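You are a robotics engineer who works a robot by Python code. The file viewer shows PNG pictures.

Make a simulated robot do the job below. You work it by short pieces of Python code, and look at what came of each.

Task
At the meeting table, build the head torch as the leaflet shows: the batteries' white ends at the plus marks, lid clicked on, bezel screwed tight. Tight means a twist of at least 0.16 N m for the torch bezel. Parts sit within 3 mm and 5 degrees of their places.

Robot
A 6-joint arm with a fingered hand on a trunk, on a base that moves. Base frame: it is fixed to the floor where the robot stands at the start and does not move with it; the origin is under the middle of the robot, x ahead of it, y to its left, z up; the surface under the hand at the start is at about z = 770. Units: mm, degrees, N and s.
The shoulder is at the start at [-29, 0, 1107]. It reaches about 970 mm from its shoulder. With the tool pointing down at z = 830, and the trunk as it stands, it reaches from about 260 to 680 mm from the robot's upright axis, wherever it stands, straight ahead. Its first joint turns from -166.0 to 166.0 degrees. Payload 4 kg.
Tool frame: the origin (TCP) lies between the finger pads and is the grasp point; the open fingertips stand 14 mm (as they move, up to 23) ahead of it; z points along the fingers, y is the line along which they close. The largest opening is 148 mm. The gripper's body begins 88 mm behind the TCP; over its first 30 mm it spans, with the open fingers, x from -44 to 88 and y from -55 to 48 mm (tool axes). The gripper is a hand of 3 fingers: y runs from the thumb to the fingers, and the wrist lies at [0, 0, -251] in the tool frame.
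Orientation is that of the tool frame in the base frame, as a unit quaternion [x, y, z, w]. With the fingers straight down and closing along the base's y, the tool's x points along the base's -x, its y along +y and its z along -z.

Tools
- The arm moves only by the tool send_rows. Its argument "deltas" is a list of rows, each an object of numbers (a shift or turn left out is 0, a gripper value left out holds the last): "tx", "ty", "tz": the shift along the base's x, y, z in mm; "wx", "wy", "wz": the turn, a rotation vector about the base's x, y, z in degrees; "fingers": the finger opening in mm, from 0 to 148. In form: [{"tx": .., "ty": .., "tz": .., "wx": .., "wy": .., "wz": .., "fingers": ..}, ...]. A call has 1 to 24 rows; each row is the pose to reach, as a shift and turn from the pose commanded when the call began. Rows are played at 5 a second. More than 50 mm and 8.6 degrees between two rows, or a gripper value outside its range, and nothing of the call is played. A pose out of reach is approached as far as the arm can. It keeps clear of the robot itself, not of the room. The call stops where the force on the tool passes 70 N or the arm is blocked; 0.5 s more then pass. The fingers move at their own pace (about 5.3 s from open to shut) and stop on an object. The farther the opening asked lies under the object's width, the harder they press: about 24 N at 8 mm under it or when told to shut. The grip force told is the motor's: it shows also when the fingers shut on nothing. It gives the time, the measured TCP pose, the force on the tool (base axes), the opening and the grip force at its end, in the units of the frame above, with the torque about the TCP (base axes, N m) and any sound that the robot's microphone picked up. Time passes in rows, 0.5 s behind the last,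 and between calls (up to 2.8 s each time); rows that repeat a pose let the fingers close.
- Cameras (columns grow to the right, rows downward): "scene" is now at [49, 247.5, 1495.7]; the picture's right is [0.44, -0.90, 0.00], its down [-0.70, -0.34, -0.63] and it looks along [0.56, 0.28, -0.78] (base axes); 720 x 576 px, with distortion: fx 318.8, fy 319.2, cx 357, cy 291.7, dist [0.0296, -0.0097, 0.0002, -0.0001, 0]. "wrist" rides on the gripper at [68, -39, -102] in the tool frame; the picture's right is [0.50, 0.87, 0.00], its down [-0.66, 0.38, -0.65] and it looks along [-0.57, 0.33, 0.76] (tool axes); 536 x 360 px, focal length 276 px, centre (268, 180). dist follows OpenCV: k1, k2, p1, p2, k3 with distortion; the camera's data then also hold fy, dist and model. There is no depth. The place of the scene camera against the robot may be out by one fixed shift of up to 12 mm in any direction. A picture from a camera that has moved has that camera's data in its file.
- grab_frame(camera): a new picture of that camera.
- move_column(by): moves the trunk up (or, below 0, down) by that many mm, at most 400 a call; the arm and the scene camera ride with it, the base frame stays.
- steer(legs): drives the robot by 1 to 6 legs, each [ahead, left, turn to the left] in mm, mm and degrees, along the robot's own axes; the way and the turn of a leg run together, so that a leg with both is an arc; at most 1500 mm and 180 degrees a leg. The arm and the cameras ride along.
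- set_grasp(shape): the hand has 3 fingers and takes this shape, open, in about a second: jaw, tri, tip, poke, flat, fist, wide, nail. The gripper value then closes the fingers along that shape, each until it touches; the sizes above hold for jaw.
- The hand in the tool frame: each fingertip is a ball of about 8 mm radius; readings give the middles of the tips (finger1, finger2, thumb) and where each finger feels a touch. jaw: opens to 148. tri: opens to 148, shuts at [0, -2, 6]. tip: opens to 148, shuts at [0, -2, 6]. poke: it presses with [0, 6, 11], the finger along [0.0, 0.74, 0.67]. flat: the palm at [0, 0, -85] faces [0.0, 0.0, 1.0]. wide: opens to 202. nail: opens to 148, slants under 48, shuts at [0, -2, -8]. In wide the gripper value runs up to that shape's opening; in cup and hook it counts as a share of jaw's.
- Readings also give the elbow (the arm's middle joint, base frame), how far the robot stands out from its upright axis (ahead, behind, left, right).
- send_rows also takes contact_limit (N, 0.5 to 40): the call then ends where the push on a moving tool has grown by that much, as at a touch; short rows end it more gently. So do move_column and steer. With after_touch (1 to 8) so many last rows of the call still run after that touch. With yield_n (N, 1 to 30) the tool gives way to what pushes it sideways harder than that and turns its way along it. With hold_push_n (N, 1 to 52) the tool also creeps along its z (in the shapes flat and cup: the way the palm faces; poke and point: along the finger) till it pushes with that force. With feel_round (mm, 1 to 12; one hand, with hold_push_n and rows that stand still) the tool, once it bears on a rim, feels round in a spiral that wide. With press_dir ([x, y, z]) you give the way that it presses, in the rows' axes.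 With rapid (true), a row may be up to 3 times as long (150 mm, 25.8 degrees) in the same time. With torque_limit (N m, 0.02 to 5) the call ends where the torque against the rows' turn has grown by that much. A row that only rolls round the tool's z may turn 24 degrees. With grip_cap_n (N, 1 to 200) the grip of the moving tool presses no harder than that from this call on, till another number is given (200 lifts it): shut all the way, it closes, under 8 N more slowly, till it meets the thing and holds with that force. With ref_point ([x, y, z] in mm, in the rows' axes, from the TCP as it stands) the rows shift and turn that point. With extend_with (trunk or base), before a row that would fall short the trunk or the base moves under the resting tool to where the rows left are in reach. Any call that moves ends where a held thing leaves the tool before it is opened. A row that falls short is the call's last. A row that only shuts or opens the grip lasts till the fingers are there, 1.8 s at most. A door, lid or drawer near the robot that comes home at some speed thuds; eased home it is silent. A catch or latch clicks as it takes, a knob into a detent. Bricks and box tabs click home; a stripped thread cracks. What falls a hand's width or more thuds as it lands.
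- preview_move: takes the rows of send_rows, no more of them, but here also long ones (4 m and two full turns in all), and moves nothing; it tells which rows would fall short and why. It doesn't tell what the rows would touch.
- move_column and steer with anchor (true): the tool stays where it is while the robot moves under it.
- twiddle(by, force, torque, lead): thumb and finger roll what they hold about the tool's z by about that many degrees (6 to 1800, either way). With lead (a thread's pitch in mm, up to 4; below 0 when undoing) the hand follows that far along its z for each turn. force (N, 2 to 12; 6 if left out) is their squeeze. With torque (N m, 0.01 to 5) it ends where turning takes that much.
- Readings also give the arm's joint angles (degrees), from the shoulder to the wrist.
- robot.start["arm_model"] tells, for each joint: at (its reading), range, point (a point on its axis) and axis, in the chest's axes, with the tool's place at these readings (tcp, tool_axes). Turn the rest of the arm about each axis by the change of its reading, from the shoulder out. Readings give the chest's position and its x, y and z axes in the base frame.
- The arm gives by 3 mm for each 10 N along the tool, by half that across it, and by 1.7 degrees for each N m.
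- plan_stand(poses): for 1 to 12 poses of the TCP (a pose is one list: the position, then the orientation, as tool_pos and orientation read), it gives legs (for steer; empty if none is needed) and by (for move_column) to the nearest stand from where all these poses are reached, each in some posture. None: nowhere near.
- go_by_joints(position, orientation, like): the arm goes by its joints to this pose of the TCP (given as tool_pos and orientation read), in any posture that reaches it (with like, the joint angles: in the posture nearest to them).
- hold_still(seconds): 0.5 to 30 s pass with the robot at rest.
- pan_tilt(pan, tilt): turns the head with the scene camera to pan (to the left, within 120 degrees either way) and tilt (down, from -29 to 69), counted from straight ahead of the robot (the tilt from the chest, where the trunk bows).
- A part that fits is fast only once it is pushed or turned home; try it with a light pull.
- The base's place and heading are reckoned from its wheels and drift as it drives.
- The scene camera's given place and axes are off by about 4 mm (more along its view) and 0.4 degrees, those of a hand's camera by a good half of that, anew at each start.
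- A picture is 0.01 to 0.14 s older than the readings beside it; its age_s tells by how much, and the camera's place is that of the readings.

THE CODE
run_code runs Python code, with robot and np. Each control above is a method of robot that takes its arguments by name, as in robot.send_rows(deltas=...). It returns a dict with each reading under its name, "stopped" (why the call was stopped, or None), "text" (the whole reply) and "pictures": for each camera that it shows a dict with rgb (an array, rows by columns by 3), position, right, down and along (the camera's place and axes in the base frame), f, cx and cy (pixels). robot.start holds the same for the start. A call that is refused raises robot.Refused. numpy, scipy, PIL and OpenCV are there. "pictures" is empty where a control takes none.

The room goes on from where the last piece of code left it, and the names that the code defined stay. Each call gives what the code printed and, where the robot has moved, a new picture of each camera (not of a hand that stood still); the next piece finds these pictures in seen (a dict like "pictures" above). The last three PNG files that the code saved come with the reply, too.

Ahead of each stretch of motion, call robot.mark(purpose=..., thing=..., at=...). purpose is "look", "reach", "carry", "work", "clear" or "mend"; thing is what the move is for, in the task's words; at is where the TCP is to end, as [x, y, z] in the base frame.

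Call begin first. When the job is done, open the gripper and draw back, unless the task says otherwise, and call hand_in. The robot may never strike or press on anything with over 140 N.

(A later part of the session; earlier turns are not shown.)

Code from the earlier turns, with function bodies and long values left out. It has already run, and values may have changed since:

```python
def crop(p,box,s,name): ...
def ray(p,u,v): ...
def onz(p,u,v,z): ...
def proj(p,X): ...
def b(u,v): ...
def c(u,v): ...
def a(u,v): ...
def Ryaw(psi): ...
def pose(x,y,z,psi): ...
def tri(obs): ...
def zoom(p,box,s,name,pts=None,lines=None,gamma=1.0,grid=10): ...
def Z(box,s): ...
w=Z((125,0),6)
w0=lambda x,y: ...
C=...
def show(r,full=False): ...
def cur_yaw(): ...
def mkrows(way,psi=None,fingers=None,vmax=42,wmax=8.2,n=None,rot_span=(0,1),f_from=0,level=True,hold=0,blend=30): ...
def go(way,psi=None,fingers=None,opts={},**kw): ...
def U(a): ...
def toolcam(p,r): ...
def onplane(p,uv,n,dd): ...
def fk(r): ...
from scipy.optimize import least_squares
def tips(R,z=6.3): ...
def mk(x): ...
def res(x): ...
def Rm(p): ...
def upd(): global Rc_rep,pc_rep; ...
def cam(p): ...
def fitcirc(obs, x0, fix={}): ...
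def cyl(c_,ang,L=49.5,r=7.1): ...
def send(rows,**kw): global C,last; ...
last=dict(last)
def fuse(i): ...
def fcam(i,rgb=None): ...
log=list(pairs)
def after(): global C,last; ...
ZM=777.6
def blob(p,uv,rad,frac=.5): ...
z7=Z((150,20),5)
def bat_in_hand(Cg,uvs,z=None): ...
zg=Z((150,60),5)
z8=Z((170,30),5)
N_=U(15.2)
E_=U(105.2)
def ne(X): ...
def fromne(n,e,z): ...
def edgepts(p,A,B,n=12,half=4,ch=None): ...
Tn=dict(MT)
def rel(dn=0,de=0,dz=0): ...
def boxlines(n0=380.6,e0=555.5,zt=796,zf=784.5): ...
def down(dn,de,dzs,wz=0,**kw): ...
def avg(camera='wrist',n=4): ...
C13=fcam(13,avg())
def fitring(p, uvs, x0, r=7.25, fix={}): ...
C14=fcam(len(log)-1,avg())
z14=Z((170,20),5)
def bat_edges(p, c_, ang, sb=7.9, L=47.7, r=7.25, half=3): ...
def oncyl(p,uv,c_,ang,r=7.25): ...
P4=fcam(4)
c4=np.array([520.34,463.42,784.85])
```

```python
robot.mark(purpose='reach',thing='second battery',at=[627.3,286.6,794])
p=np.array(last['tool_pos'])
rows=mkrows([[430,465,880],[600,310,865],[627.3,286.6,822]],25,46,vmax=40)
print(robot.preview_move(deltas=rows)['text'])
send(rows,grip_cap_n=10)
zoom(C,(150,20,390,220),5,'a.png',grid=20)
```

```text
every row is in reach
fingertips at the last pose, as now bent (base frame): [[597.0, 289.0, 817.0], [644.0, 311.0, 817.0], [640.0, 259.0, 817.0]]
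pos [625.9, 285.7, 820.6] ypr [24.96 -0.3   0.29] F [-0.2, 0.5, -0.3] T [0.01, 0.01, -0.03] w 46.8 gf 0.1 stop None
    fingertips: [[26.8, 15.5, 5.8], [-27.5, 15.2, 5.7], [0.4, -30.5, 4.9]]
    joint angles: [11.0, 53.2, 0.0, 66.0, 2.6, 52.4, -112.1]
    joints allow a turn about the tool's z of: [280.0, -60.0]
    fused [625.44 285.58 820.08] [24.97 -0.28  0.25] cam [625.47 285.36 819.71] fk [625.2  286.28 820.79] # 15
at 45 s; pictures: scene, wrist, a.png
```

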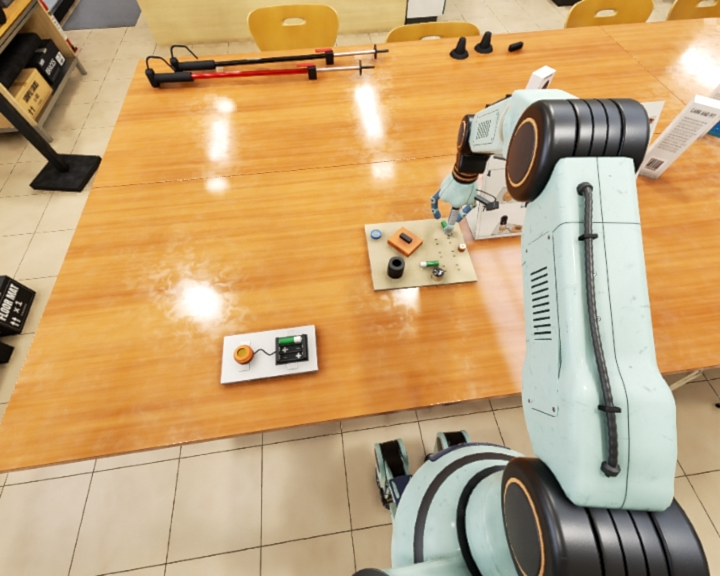

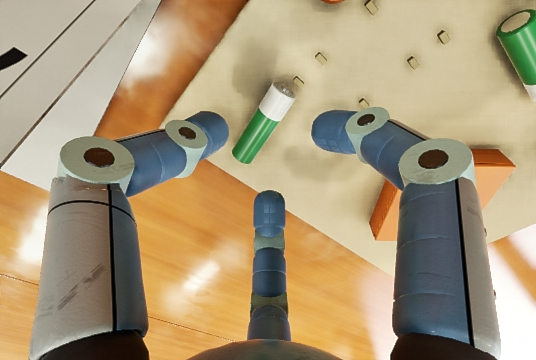

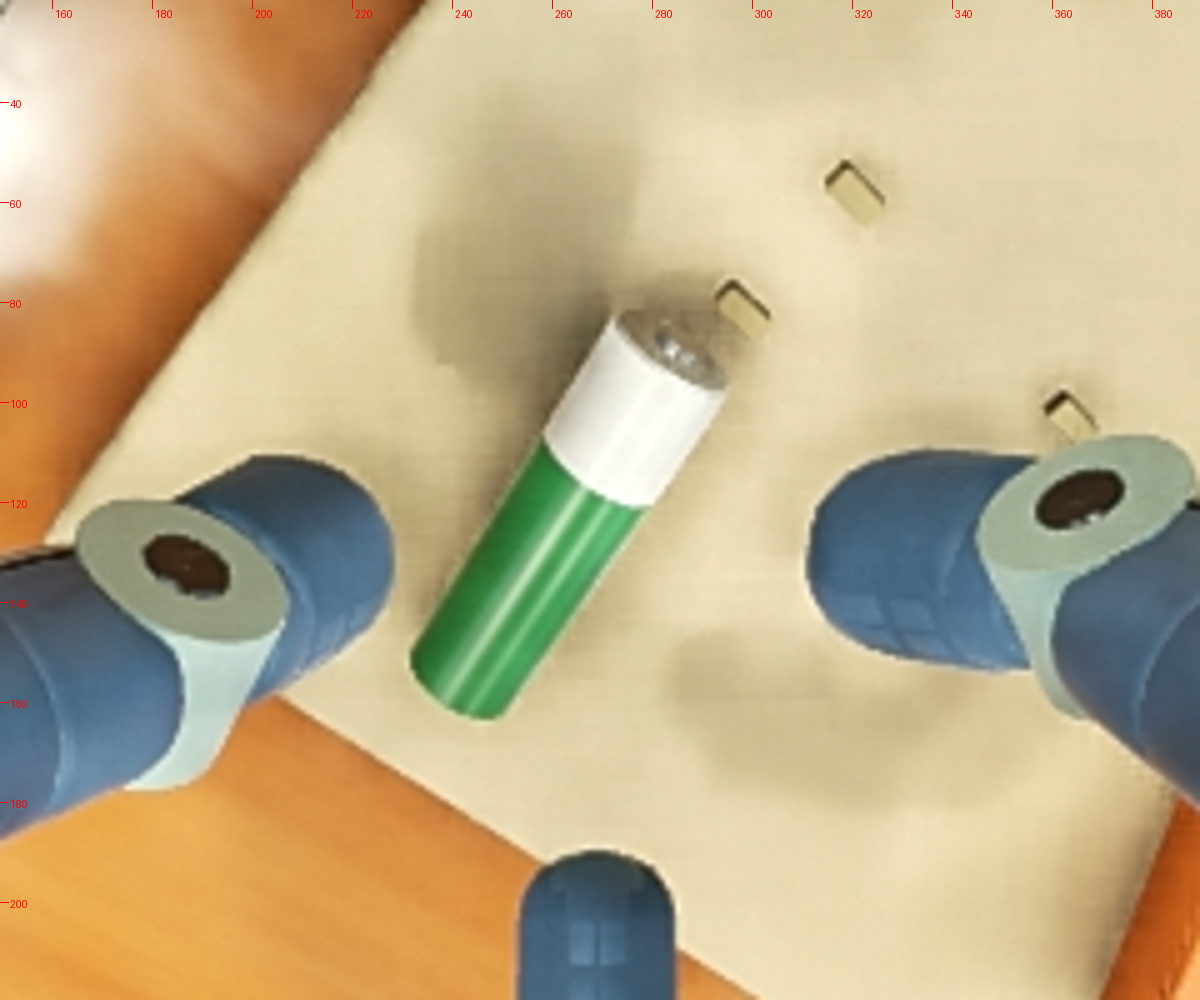

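```python
def bat_world(CC,uvs,z=None):
    e=[onz(CC,*q,ZM+7.25 if z is None else z) for q in uvs]
    A=(e[0]+e[1])/2;B=(e[2]+e[3])/2;d=A-B;m=(A+B)/2;an=np.degrees(np.arctan2(d[1],d[0]))%360
    print(m,'len',np.linalg.norm(d),'dia',np.linalg.norm(e[0]-e[1]),'ang',an);return m,an
m,an=bat_world(C,[z7(*q) for q in [(616,313),(727,389),(411,655),(504,713)]])
for E in bat_edges(C,m,an): print([float(round(oncyl(C,q,m,an),2)) for q in E])
```

```text
[628.35 282.28 784.85] len 48.46573990647823 dia 14.080670743060487 ang 204.7435971000149
[24.82, 24.76, 24.81, 24.85, 24.87]
[9.42, 9.33, 9.36, 9.35, 9.33]
[-22.82, -22.82, -22.99, -22.84, -22.83]
at 45 s; pictures: none, as the robot has not moved
```

```python
t=m+1.2*U(an)+4.2*U(an-90);t[2]=794.0
rows=mkrows([t],an-180,vmax=10,level=False)
rows+=[dict(rows[-1])]+[dict(rows[-1],fingers=12) for i in range(3)]
send(rows,grip_cap_n=10)
Cg=C;ig=len(log)-1
zoom(C,(150,60,390,260),5,'a.png',grid=20)
```

```text
pos [625.5, 286.4, 795.6] ypr [24.6  -0.3   0.29] F [-0.6, -0.6, 0.5] T [0.04, -0.02, 0.04] w 20.1 gf 10.1 stop None
    mean force: [-0.14, -0.08, 0.18]
    fingertips: [[7.1, 7.4, 1.9], [-7.3, 8.0, 1.7], [0.4, -16.3, 5.1]]
    touch: [[6.4, 2.6, 8.2], [-5.6, 3.5, 8.6], [-0.4, -10.7, 7.3]]
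    joint angles: [10.9, 55.8, 0.0, 65.1, 2.6, 50.6, -111.6]
    joints allow a turn about the tool's z of: [280.0, -60.0]
    fused [625.93 286.14 795.42] [24.61 -0.28  0.25] cam [625.85 285.99 795.33] fk [626.42 286.66 796.13] # 16
at 47 s; pictures: scene, wrist, a.png
```

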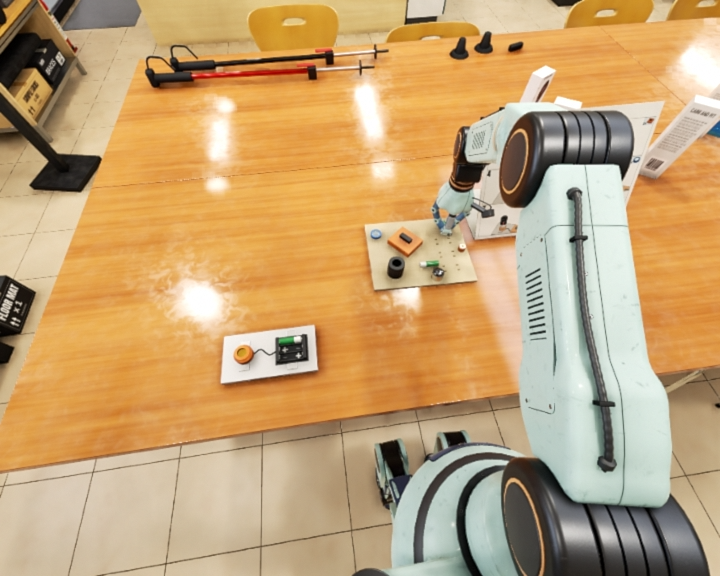

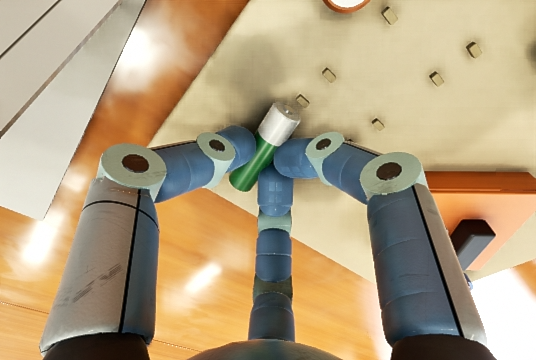

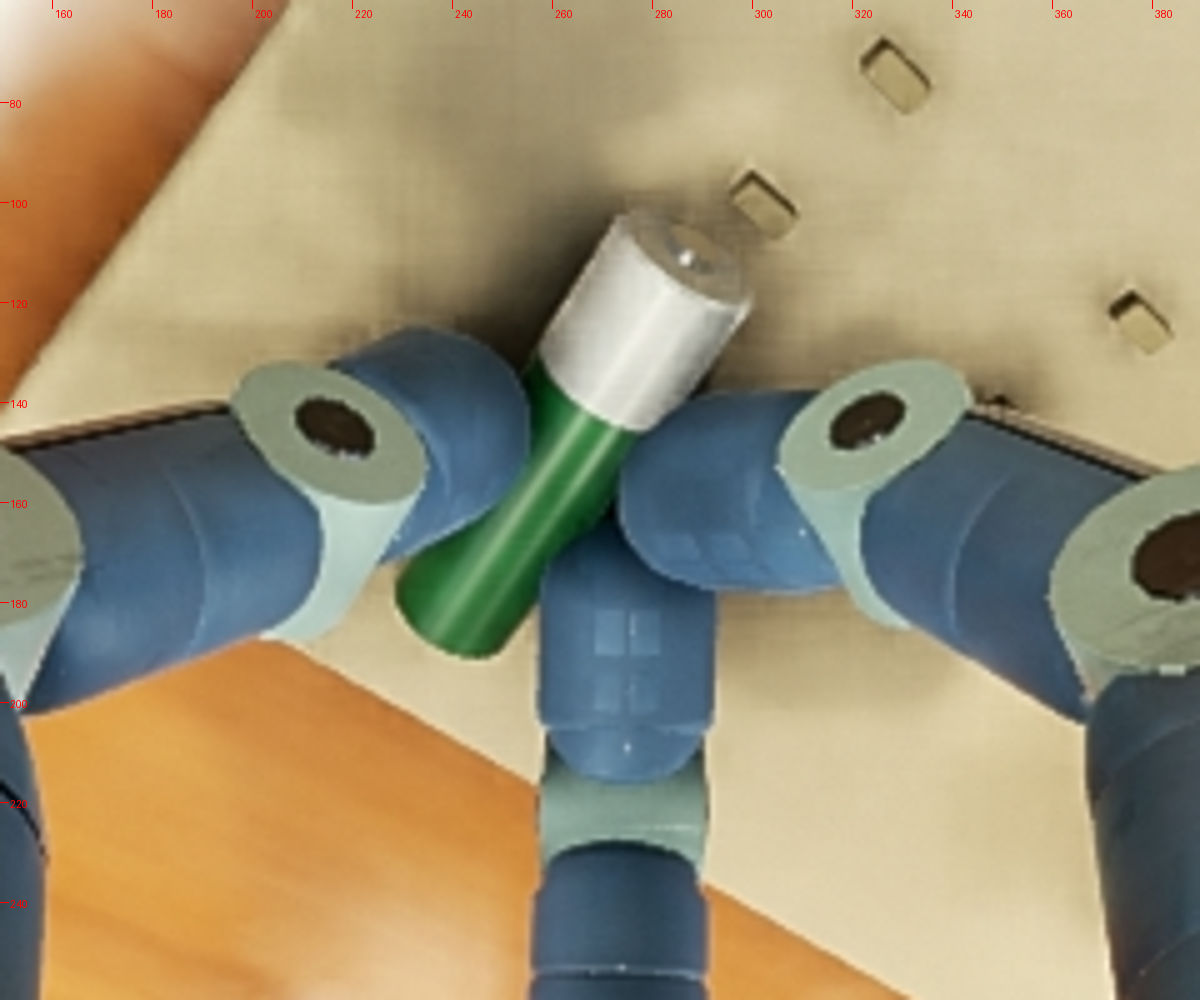

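```python
mh=bat_in_hand(Cg,[zg(*q) for q in [(617,215),(751,308),(397,582),(502,650)]]);mh[0]+=.8
def tcp_for(n,e,z,psi,mh): return fromne(n,e,z)-Ryaw(psi).apply(mh)
t=tcp_for(362.4,554.8,809,105.8,mh);print(t)
robot.mark(purpose='carry',thing='second battery to the battery box',at=[float(t[0]),float(t[1]),803])
p=np.array(last['tool_pos'])
rows=mkrows([[p[0],p[1],865],[t[0],t[1],865],t],105.8,vmax=36,rot_span=(.12,.85),hold=1);print(len(rows))
send(rows)
zoom(C,(170,30,410,230),5,'a.png',grid=20,gamma=.6,lines=boxlines(380.6,554.8))
print('battery',ne(C['tcp']+C['Rt']@mh))
```

```text
in hand [-0.51 -4.1  10.56] len 47.96168957992828 dia 15.126131544901858 14.52993245028192 ang -0.7310083907559203
[200.23 629.57 819.56]
22
pos [202.4, 628.4, 820.2] ypr [105.69   0.3    0.2 ] F [0.4, 0.4, -0.1] T [-0.02, -0.01, -0.02] w 18.9 gf 10.1 stop None
    fingertips: [[7.1, 7.4, 1.9], [-5.8, 7.3, 2.2], [0.4, -16.3, 5.1]]
    touch: [[5.1, 2.6, 8.6], [-4.6, 2.8, 7.7], [-0.3, -10.7, 7.2]]
    joint angles: [-45.4, 34.2, 0.0, 114.6, -14.0, 26.2, -122.6]
    joints allow a turn about the tool's z of: [290.0, -50.0]
    fused [202.28 628.85 820.68] [105.7    0.33   0.18] cam [202.38 629.3  820.34] fk [202.31 629.33 821.58] # 17
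battery [364.15 553.51 810.11]
at 52 s; pictures: scene, wrist, a.png
```

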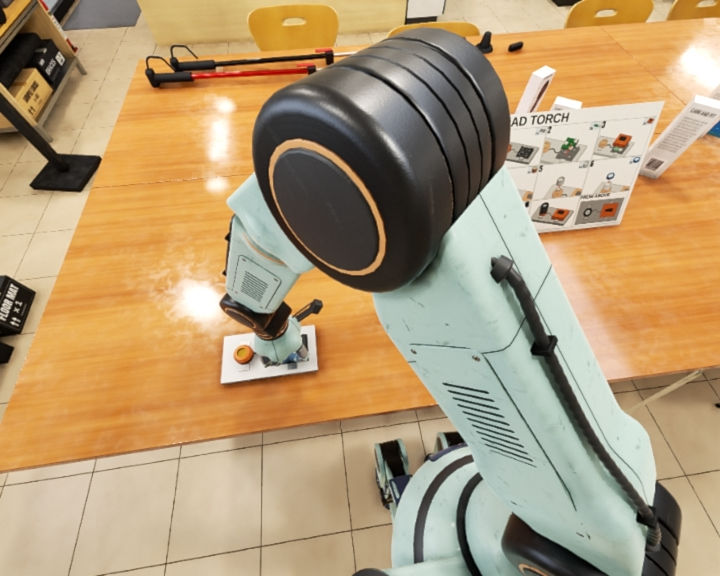

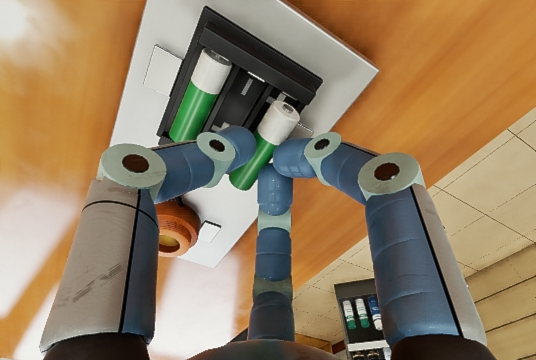

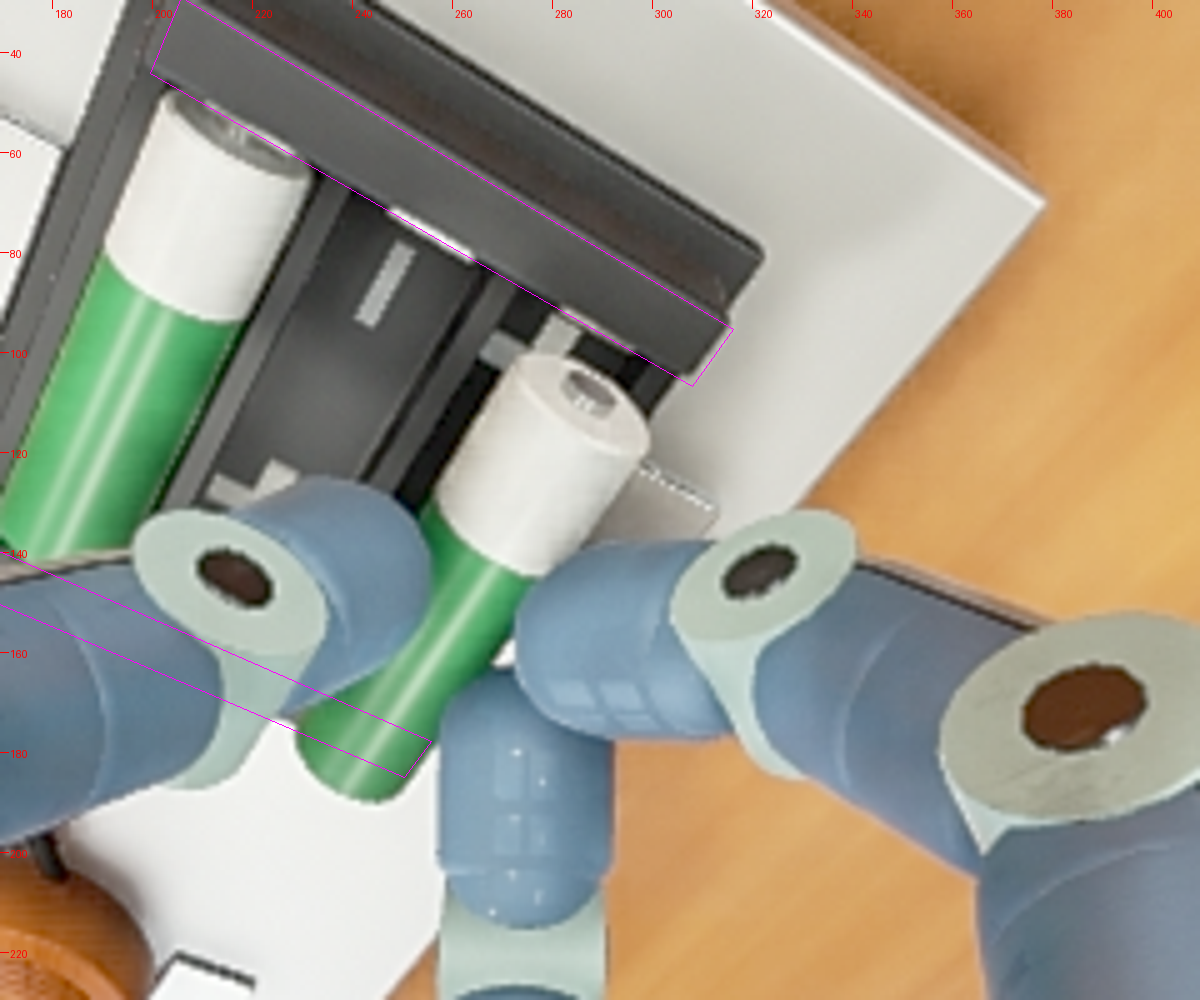

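```python
print([ne(onz(C,*z8(*q),796)) for q in [(728,321),(689,378),(146,68)]],ne(onz(C,*z8(385,284),784.7)),ne(onz(C,*z8(430,235),795.2)))
def bat_tool(uvs,z):
    e=[onz(Tn,*q,z) for q in uvs];A=(e[0]+e[1])/2;B=(e[2]+e[3])/2;d=A-B
    print((A+B)/2,np.linalg.norm(d),np.degrees(np.arctan2(d[1],d[0])));return (A+B)/2
bat_tool([z8(*q) for q in [(518,361),(649,452),(297,728),(400,793)]],11)
print(onz(Tn,*z8(590,387),11))
zoom(C,(210,70,330,200),8,'a.png',gamma=.6)
```

```text
[array([353.47, 521.26, 796.  ]), array([353.26, 527.85, 796.  ]), array([409.2 , 528.22, 796.  ])] [381.59 538.89 784.7 ] [381.67 528.7  795.2 ]
[-0.24 -4.35 11.  ] 47.72253708383519 -0.4657782750369609
[25.49 -5.22 11.  ]
at 52 s; pictures: a.png
```

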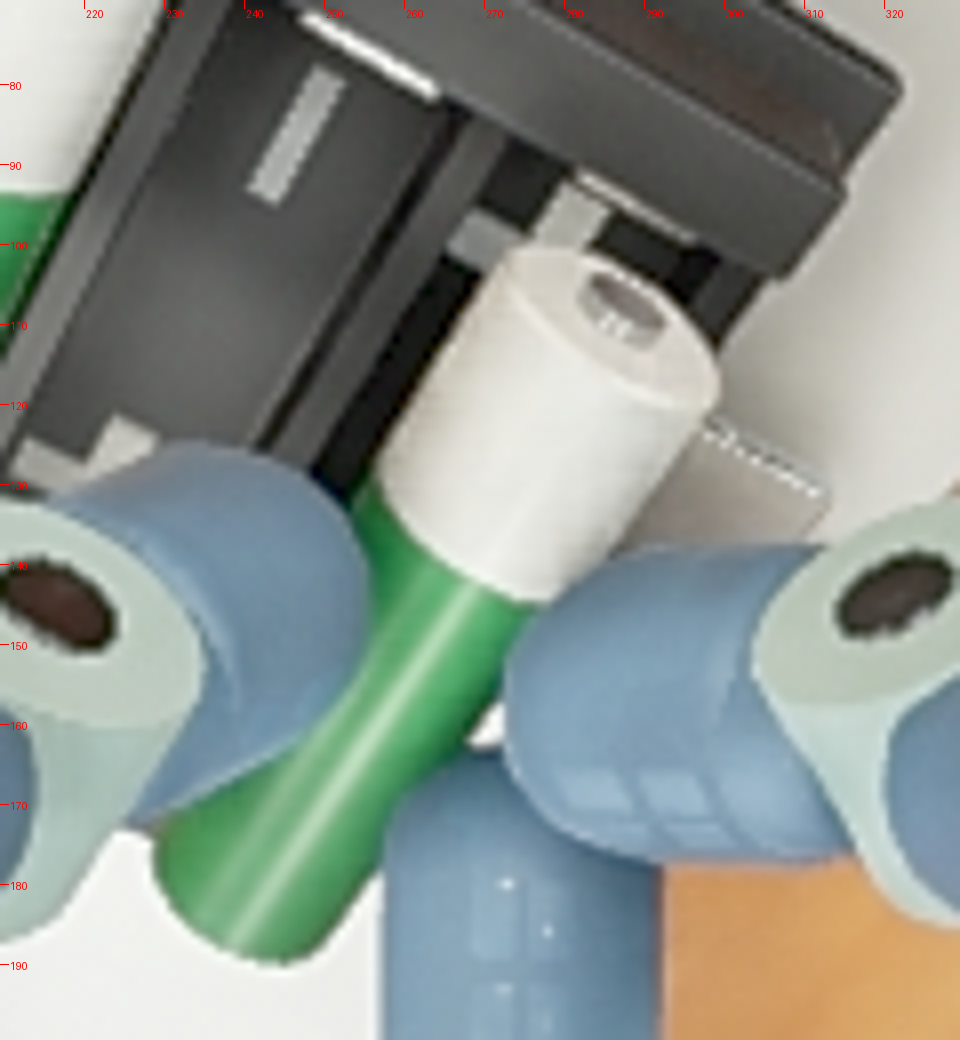

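```python
mh=np.array([.7,-4.6,11])
down(-1.4,1.4,[1.5,4,6.5,8.5,10,11.5,13,14.5,16,17,18],contact_limit=3)
zoom(C,(170,30,410,230),5,'a.png',grid=20,gamma=.6,lines=boxlines(381.5,554.3))
print('battery',ne(C['tcp']+C['Rt']@mh))
```

```text
pos [199.4, 629.6, 815.5] ypr [105.69   0.23   0.11] F [0.2, 0.0, 3.6] T [0.0, -0.01, 0.03] w 16.4 gf 5.3 stop stopped in row 5: the force on the tool changed by as much as was asked; the commanded pose now lies on the row's line, as far along as the tool got
    fingertips: [[8.1, 3.6, 3.5], [-7.3, 7.4, 2.9], [0.1, -13.4, 4.2]]
    touch: [-, [-5.0, 2.4, 9.9], [-0.7, -9.5, 7.7]]
    joint angles: [-45.7, 34.9, 0.0, 114.6, -14.5, 25.5, -121.8]
    joints allow a turn about the tool's z of: [290.0, -50.0]
    stopped in row 5: the force on the tool changed by as much as was asked; the commanded pose now lies on the row's line, as far along as the tool got
    fused [199.9  629.81 815.55] [105.63   0.23   0.05] cam [200.77 629.94 814.92] fk [199.87 630.35 816.43] # 18
battery [362.63 554.66 804.55]
at 53 s; pictures: scene, wrist, a.png
```

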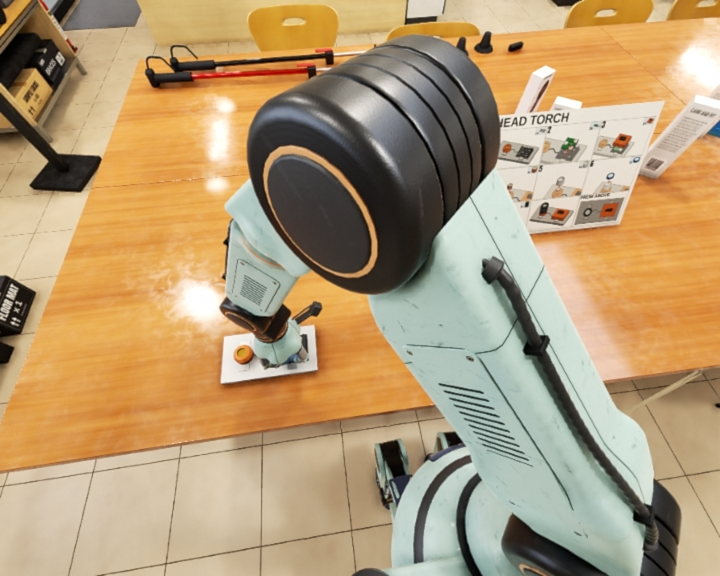

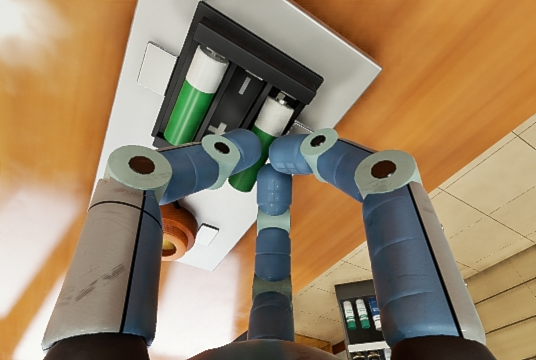

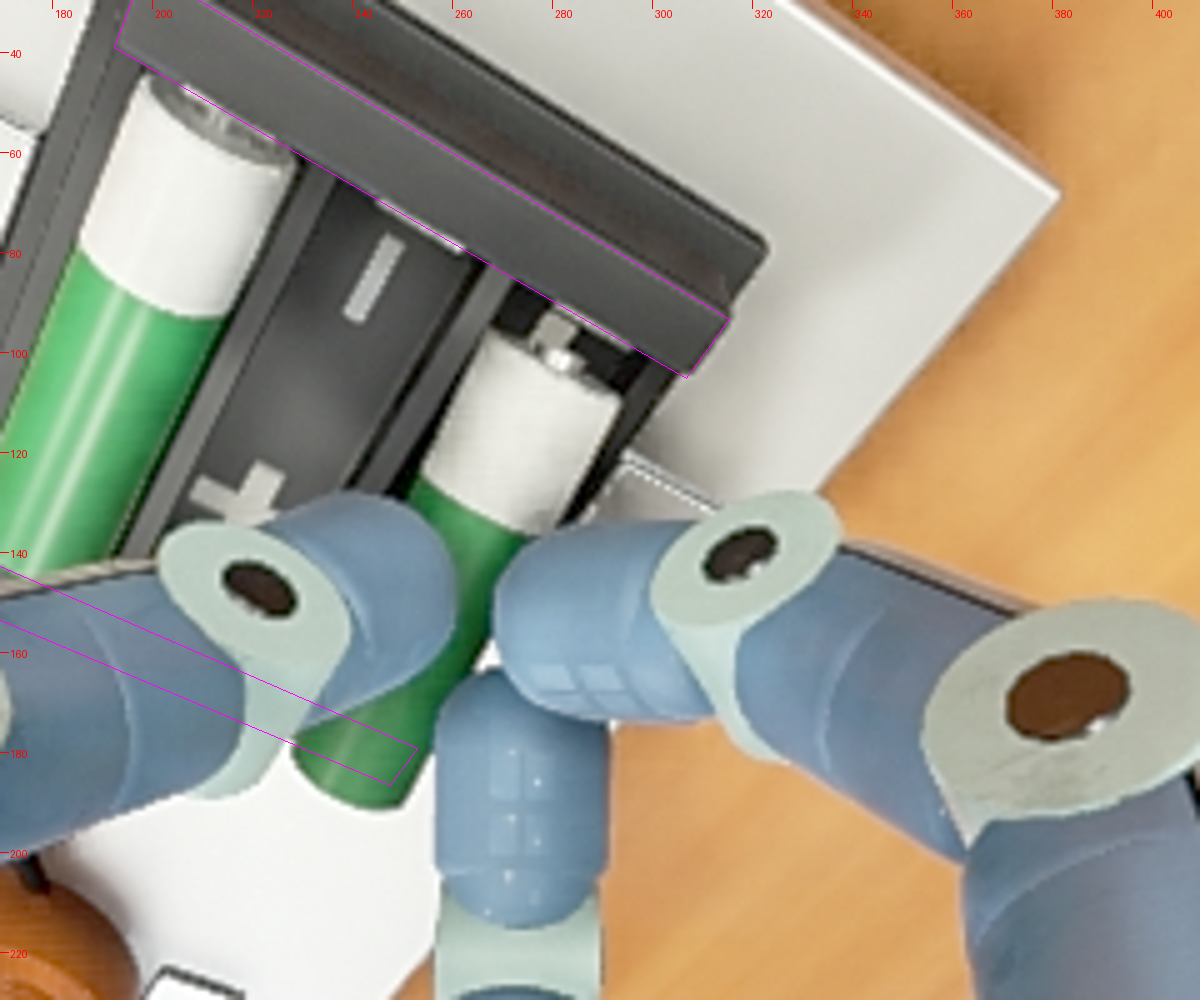

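```python
A_=z8(554,365);B_=z8(349,771)
for z in (791.5,793,795,797):
    A=onz(C,*A_,z);d=ray(C,*B_);o=C['position']-A
    bq=o@d;t=-bq-np.sqrt(bq*bq-(o@o-47.7**2));t2=-bq+np.sqrt(bq*bq-(o@o-47.7**2))
    print(ne(A),np.linalg.norm(onz(C,*z8(491,328),z)-onz(C,*z8(621,400),z)))
    for tt in(t,t2):
        B=C['position']+tt*d;print('   ',ne(B),np.degrees(np.arcsin((B[2]-z)/47.7)))
zoom(C,(210,70,330,200),8,'a.png',gamma=.6)
zoom(seen['scene'],(230,320,330,390),10,'b.png',gamma=.8)
```

```text
[363.53 534.7  791.5 ] 14.747201509767905
    [370.94 556.97 833.03] 60.535267772650634
    [361.52 580.47 804.78] 16.166924247799642
[363.96 534.14 793.  ] 14.570414205888962
    [371.62 555.27 835.07] 61.8839640156781
    [361.63 580.22 805.08] 14.674364792580414
[364.52 533.38 795.  ] 14.33469780071705
    [372.5  553.08 837.7 ] 63.543313278741614
    [361.79 579.81 805.57] 12.807833586084461
[365.08 532.62 797.  ] 14.098981395545165
    [373.35 550.96 840.25] 65.06783397920049
    [361.98 579.34 806.15] 11.056612080634801
at 53 s; pictures: a.png, b.png
```

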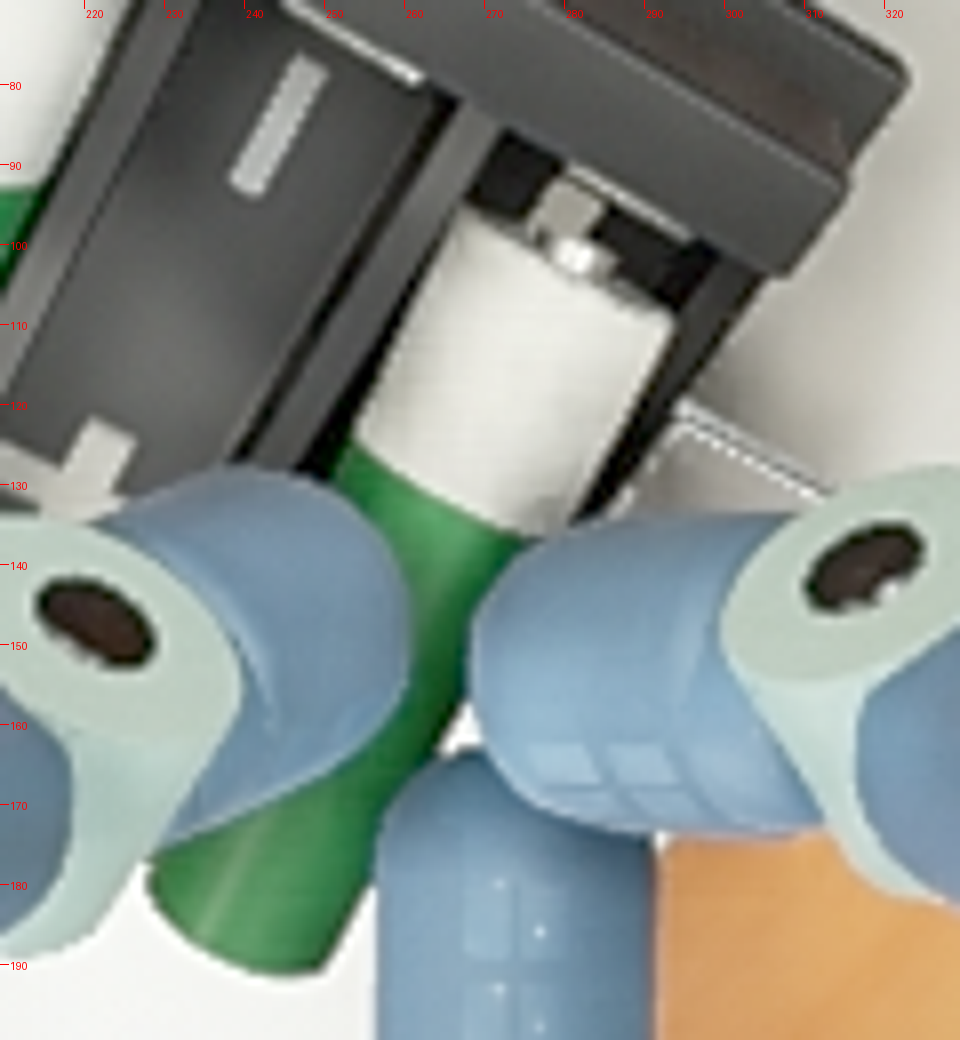

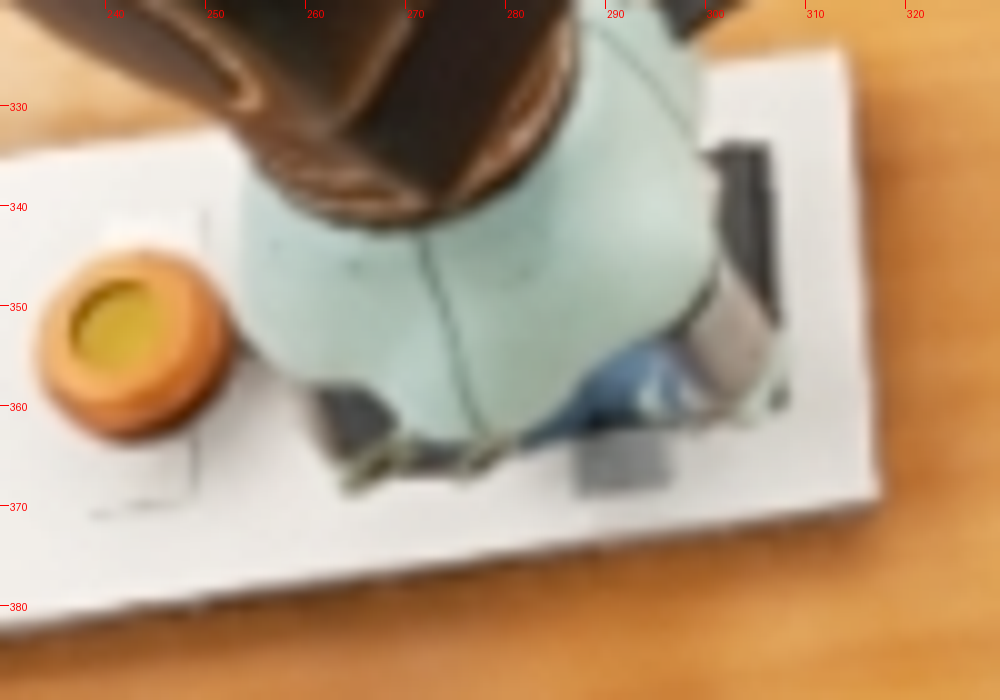

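```python
def steps(L,**kw):
    rows=[]
    for s in L:
        h=s[0]*N_+s[1]*E_;r=dict(tx=float(h[0]),ty=float(h[1]),tz=float(s[2]))
        if len(s)>3: r['fingers']=s[3]
        rows.append(r)
    return send(rows,**kw)
robot.mark(purpose='mend',thing='slide the second battery into its slot',at=[201.6,626.6,814])
steps([(.2*i,-.8*i,-.2*i) for i in range(1,6)],contact_limit=8)
zoom(C,(170,30,410,230),5,'a.png',grid=20,gamma=.6,lines=boxlines(381.5,554.3))
```

```text
pos [201.6, 627.7, 814.7] ypr [105.69   0.23   0.11] F [-0.4, 0.6, 5.0] T [0.0, 0.0, 0.03] w 16.5 gf 4.9 stop None
    fingertips: [[7.8, 4.7, 3.1], [-7.3, 7.4, 2.9], [0.1, -13.4, 4.2]]
    touch: [[5.4, 1.3, 10.4], [-5.9, 3.6, 10.8], [-1.5, -9.4, 8.8]]
    joint angles: [-45.4, 34.8, 0.0, 114.8, -14.5, 25.2, -122.1]
    joints allow a turn about the tool's z of: [290.0, -50.0]
    fused [201.5  628.29 815.42] [105.66   0.21   0.06] cam [201.61 628.43 815.43] fk [201.51 629.07 816.42] # 19
at 55 s; pictures: scene, wrist, a.png
```

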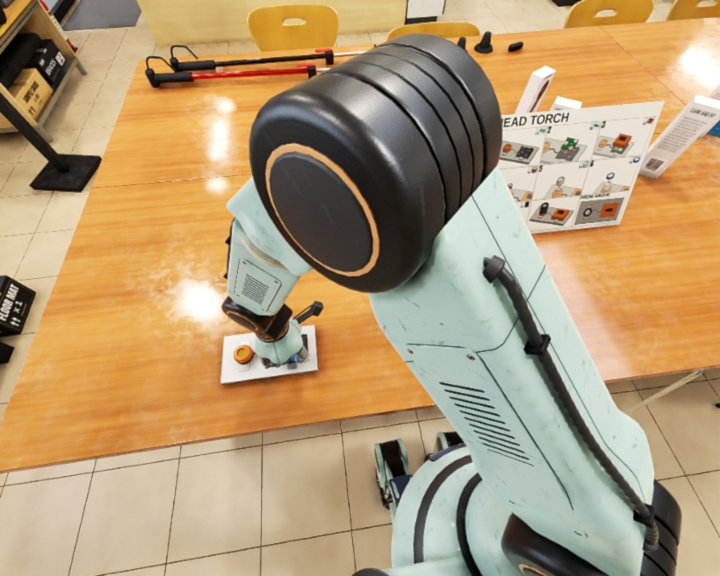

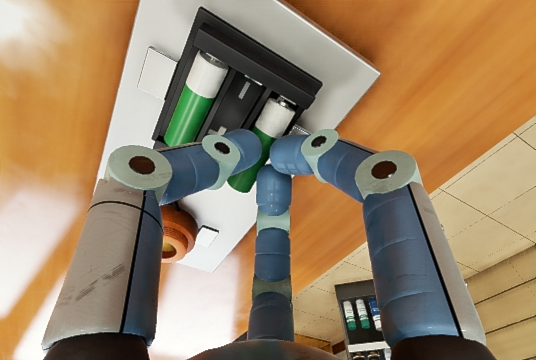

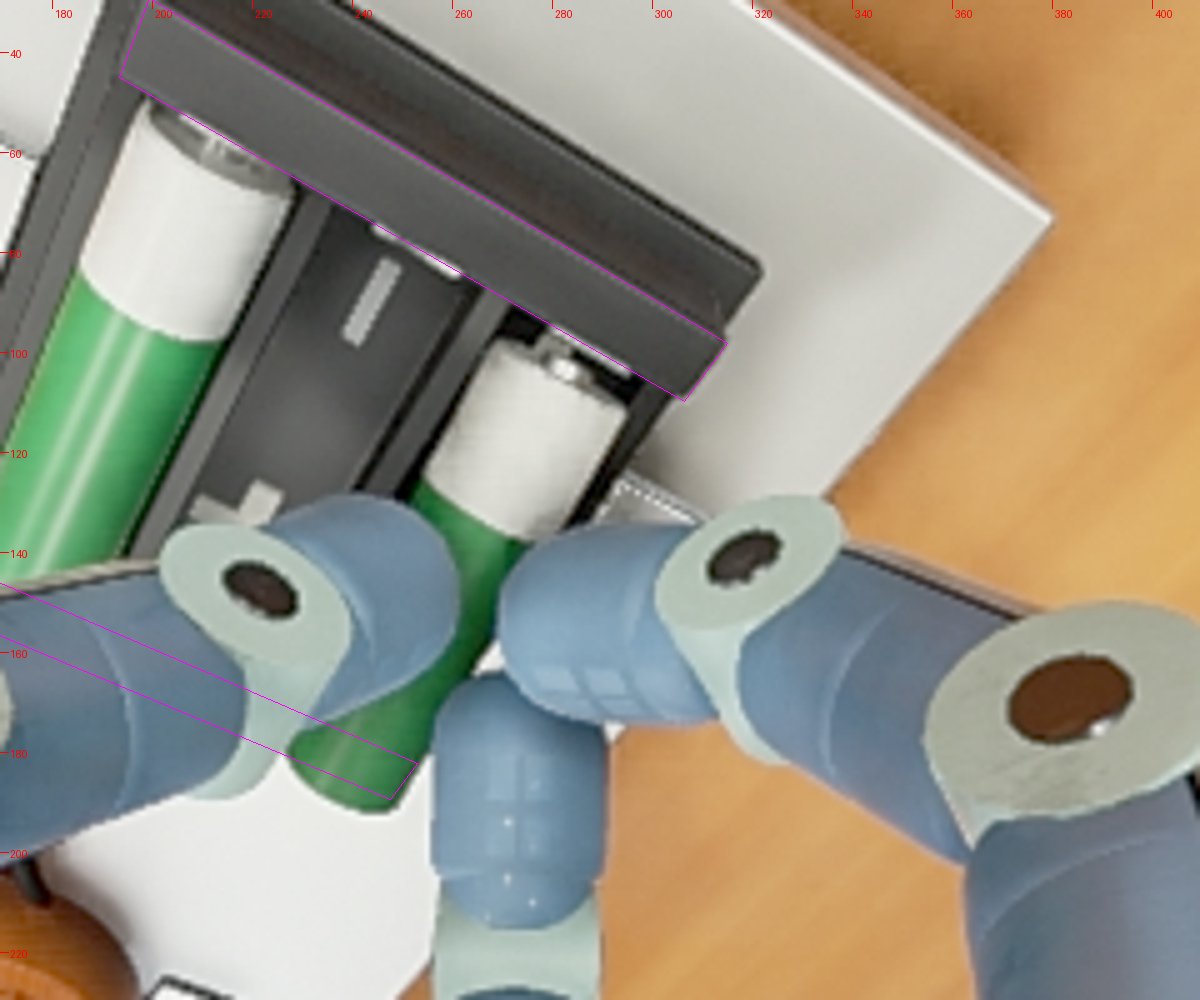

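```python
print(ne(onz(C,*z8(561,374),791.7)))
steps([(0,-.7*i,-.15*i) for i in range(1,5)],contact_limit=8)
zoom(C,(170,30,410,230),5,'a.png',grid=20,gamma=.6,lines=boxlines(381.5,554.3))
```

```text
[363.69 533.14 791.7 ]
pos [202.4, 625.2, 813.1] ypr [105.69   0.16   0.02] F [1.0, 0.8, -0.3] T [0.01, -0.02, 0.0] w 14.3 gf 0.1 stop stopped in row 4: the held thing left the tool; the commanded pose is now the measured one
    fingertips: [[9.1, 4.9, 3.8], [-8.5, 4.7, 3.8], [0.3, -12.4, 4.3]]
    joint angles: [-45.0, 34.8, 0.0, 115.2, -14.6, 24.9, -122.4]
    joints allow a turn about the tool's z of: [290.0, -50.0]
    stopped in row 4: the held thing left the tool; the commanded pose is now the measured one
    fused [202.63 625.19 813.84] [105.68   0.17   0.04] cam [202.47 625.92 814.2 ] fk [202.98 625.32 814.73] # 20
at 56 s; pictures: scene, wrist, a.png
```

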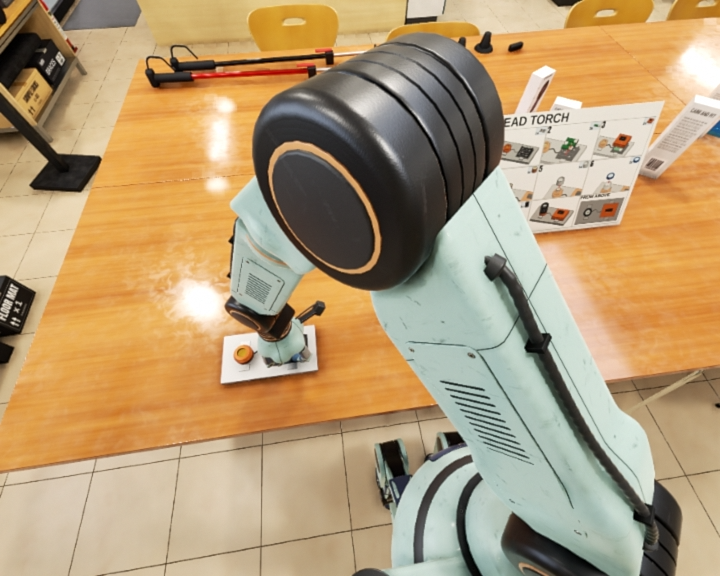

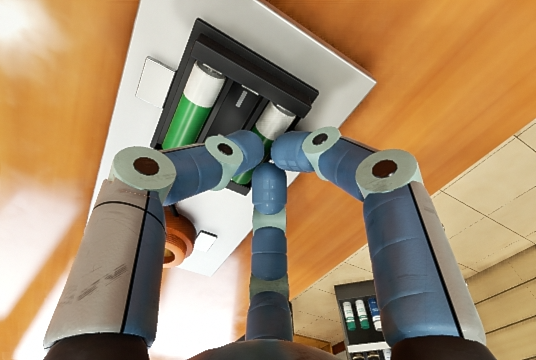

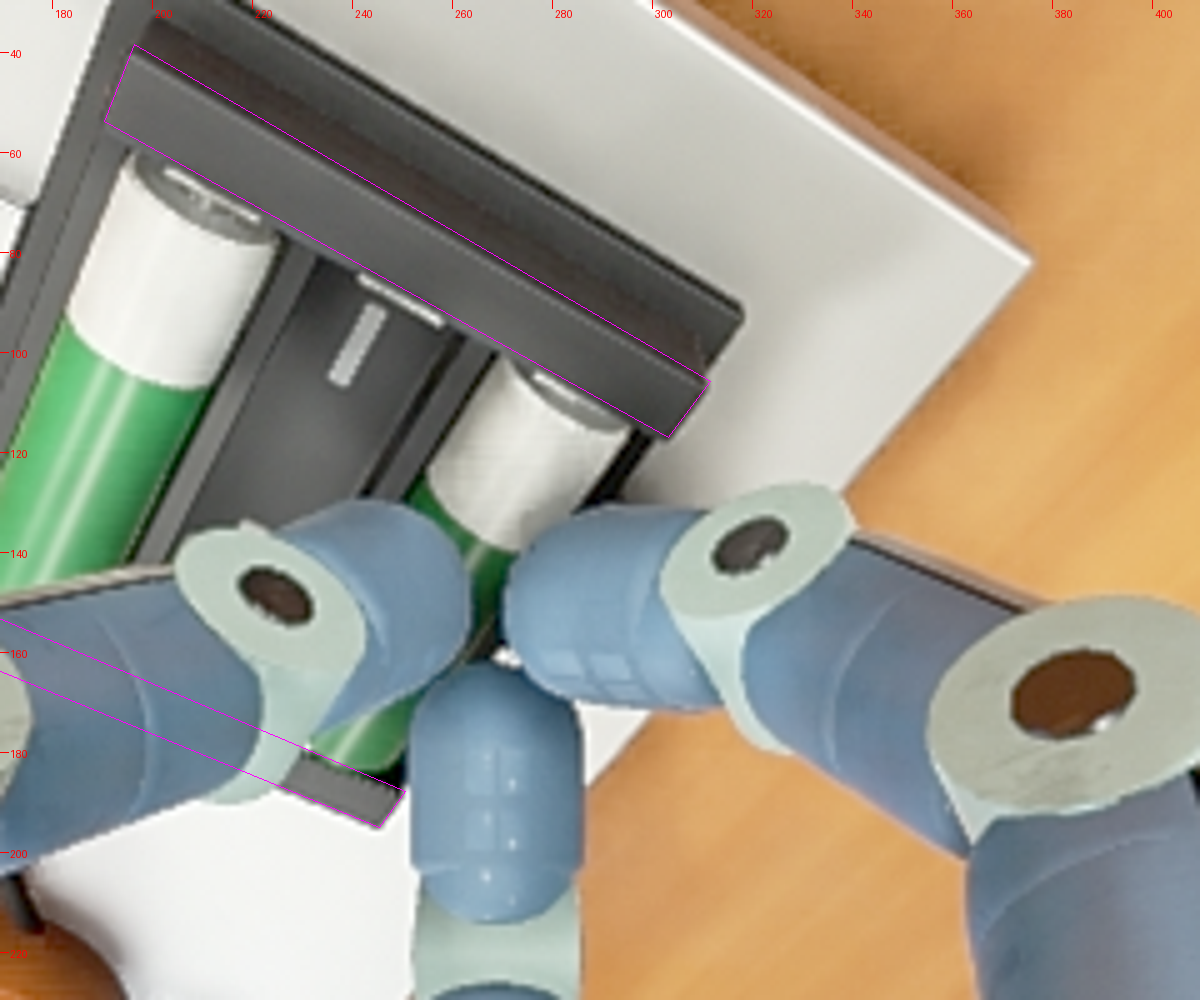

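```python
C2=fcam(1)
def circ(c_,r):
    t=np.linspace(0,2*np.pi,60);return np.array(c_)+r*np.stack([np.cos(t),np.sin(t),0*t],1)
m2,an2=bat_world(C2,[w(*q) for q in [(737,444),(713,491),(566,338),(540,385)]])
for z in (796,800,804):
    x,_=fitcirc([(C2,[w(*q) for q in [(591,260),(719,268),(655,334),(653,195),(608,215),(700,215),(608,310),(703,315)]])],[466,308,z,15],{2:z});print(x,(x[:3]-m2)@U(an2),(x[:3]-m2)@U(an2-90))
print(fitcirc([(C2,[w(*q) for q in [(655,174),(620,186),(695,190),(715,225),(600,220)]])],[466,308,ZM,15],{2:ZM,3:15}))
zoom(C2,(200,15,270,95),12,'a.png',lines=[circ([466,307,800],15),circ([466,307,ZM],15)])
```

```text
[499.85 329.34 784.85] len 49.011997389438854 dia 13.977389729965287 ang 102.81167188218947
[467.47 307.79 796.    15.08] -13.840001635455788 -36.346828631270434
[466.41 307.36 800.    14.94] -14.015773201613188 -37.47999170861626
[465.34 306.94 804.    14.79] -14.191544766244556 -38.613154786907444
(array([468.03, 306.94, 777.6 ,  15.  ]), np.float64(0.15906762846047046))
at 56 s; pictures: a.png
```

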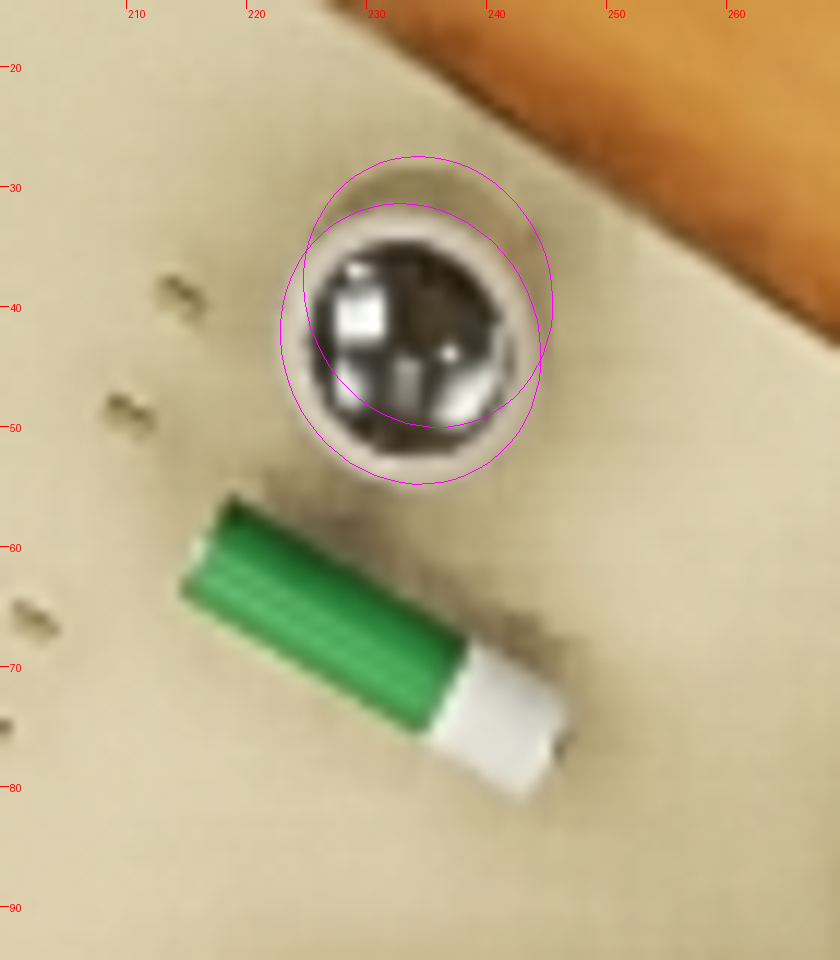

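```python
t=m2+np.array([.7,-.7,0])+7.5*U(an2)+6.2*U(an2-90);t[2]=822;print(t)
robot.mark(purpose='reach',thing='third battery',at=[float(t[0]),float(t[1]),793.5])
p=np.array(last['tool_pos'])
rows=mkrows([[p[0]+5,p[1]-5,872],[t[0],t[1],872],t],-77,34,vmax=40,wmax=8.4,f_from=.15);print(len(rows))
print(robot.preview_move(deltas=rows)['text'])
send(rows)
zoom(C,(130,20,390,240),5,'a.png',grid=20)
```

```text
[504.93 337.33 822.  ]
23
would fall short: row 23 (row 23: joint 6 at its end (1 is at the shoulder); short by 3.0 mm and 187.0 degrees; another posture of the arm reaches the last pose; with extend_with the robot looks for a place from which the rows are in reach)
fingertips at the last pose, as now bent (base frame): [[508.0, 347.0, 818.0], [512.0, 329.0, 818.0], [493.0, 334.0, 818.0]]
pos [504.5, 336.5, 820.6] ypr [-77.09   0.21   0.27] F [0.3, -0.3, 0.0] T [0.0, -0.04, -0.01] w 34.0 gf 0.0 stop None
    fingertips: [[20.8, 11.9, 6.3], [-21.0, 11.6, 6.3], [-0.6, -24.5, 5.9]]
    joint angles: [4.4, 38.8, 0.0, 97.6, 1.6, 34.9, -3.2]
    joints allow a turn about the tool's z of: [170.0, -170.0]
    fused [504.13 336.79 820.53] [-77.12   0.24   0.27] cam [503.86 336.99 820.2 ] fk [504.45 337.36 821.61] # 21
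at 61 s; pictures: scene, wrist, a.png
```

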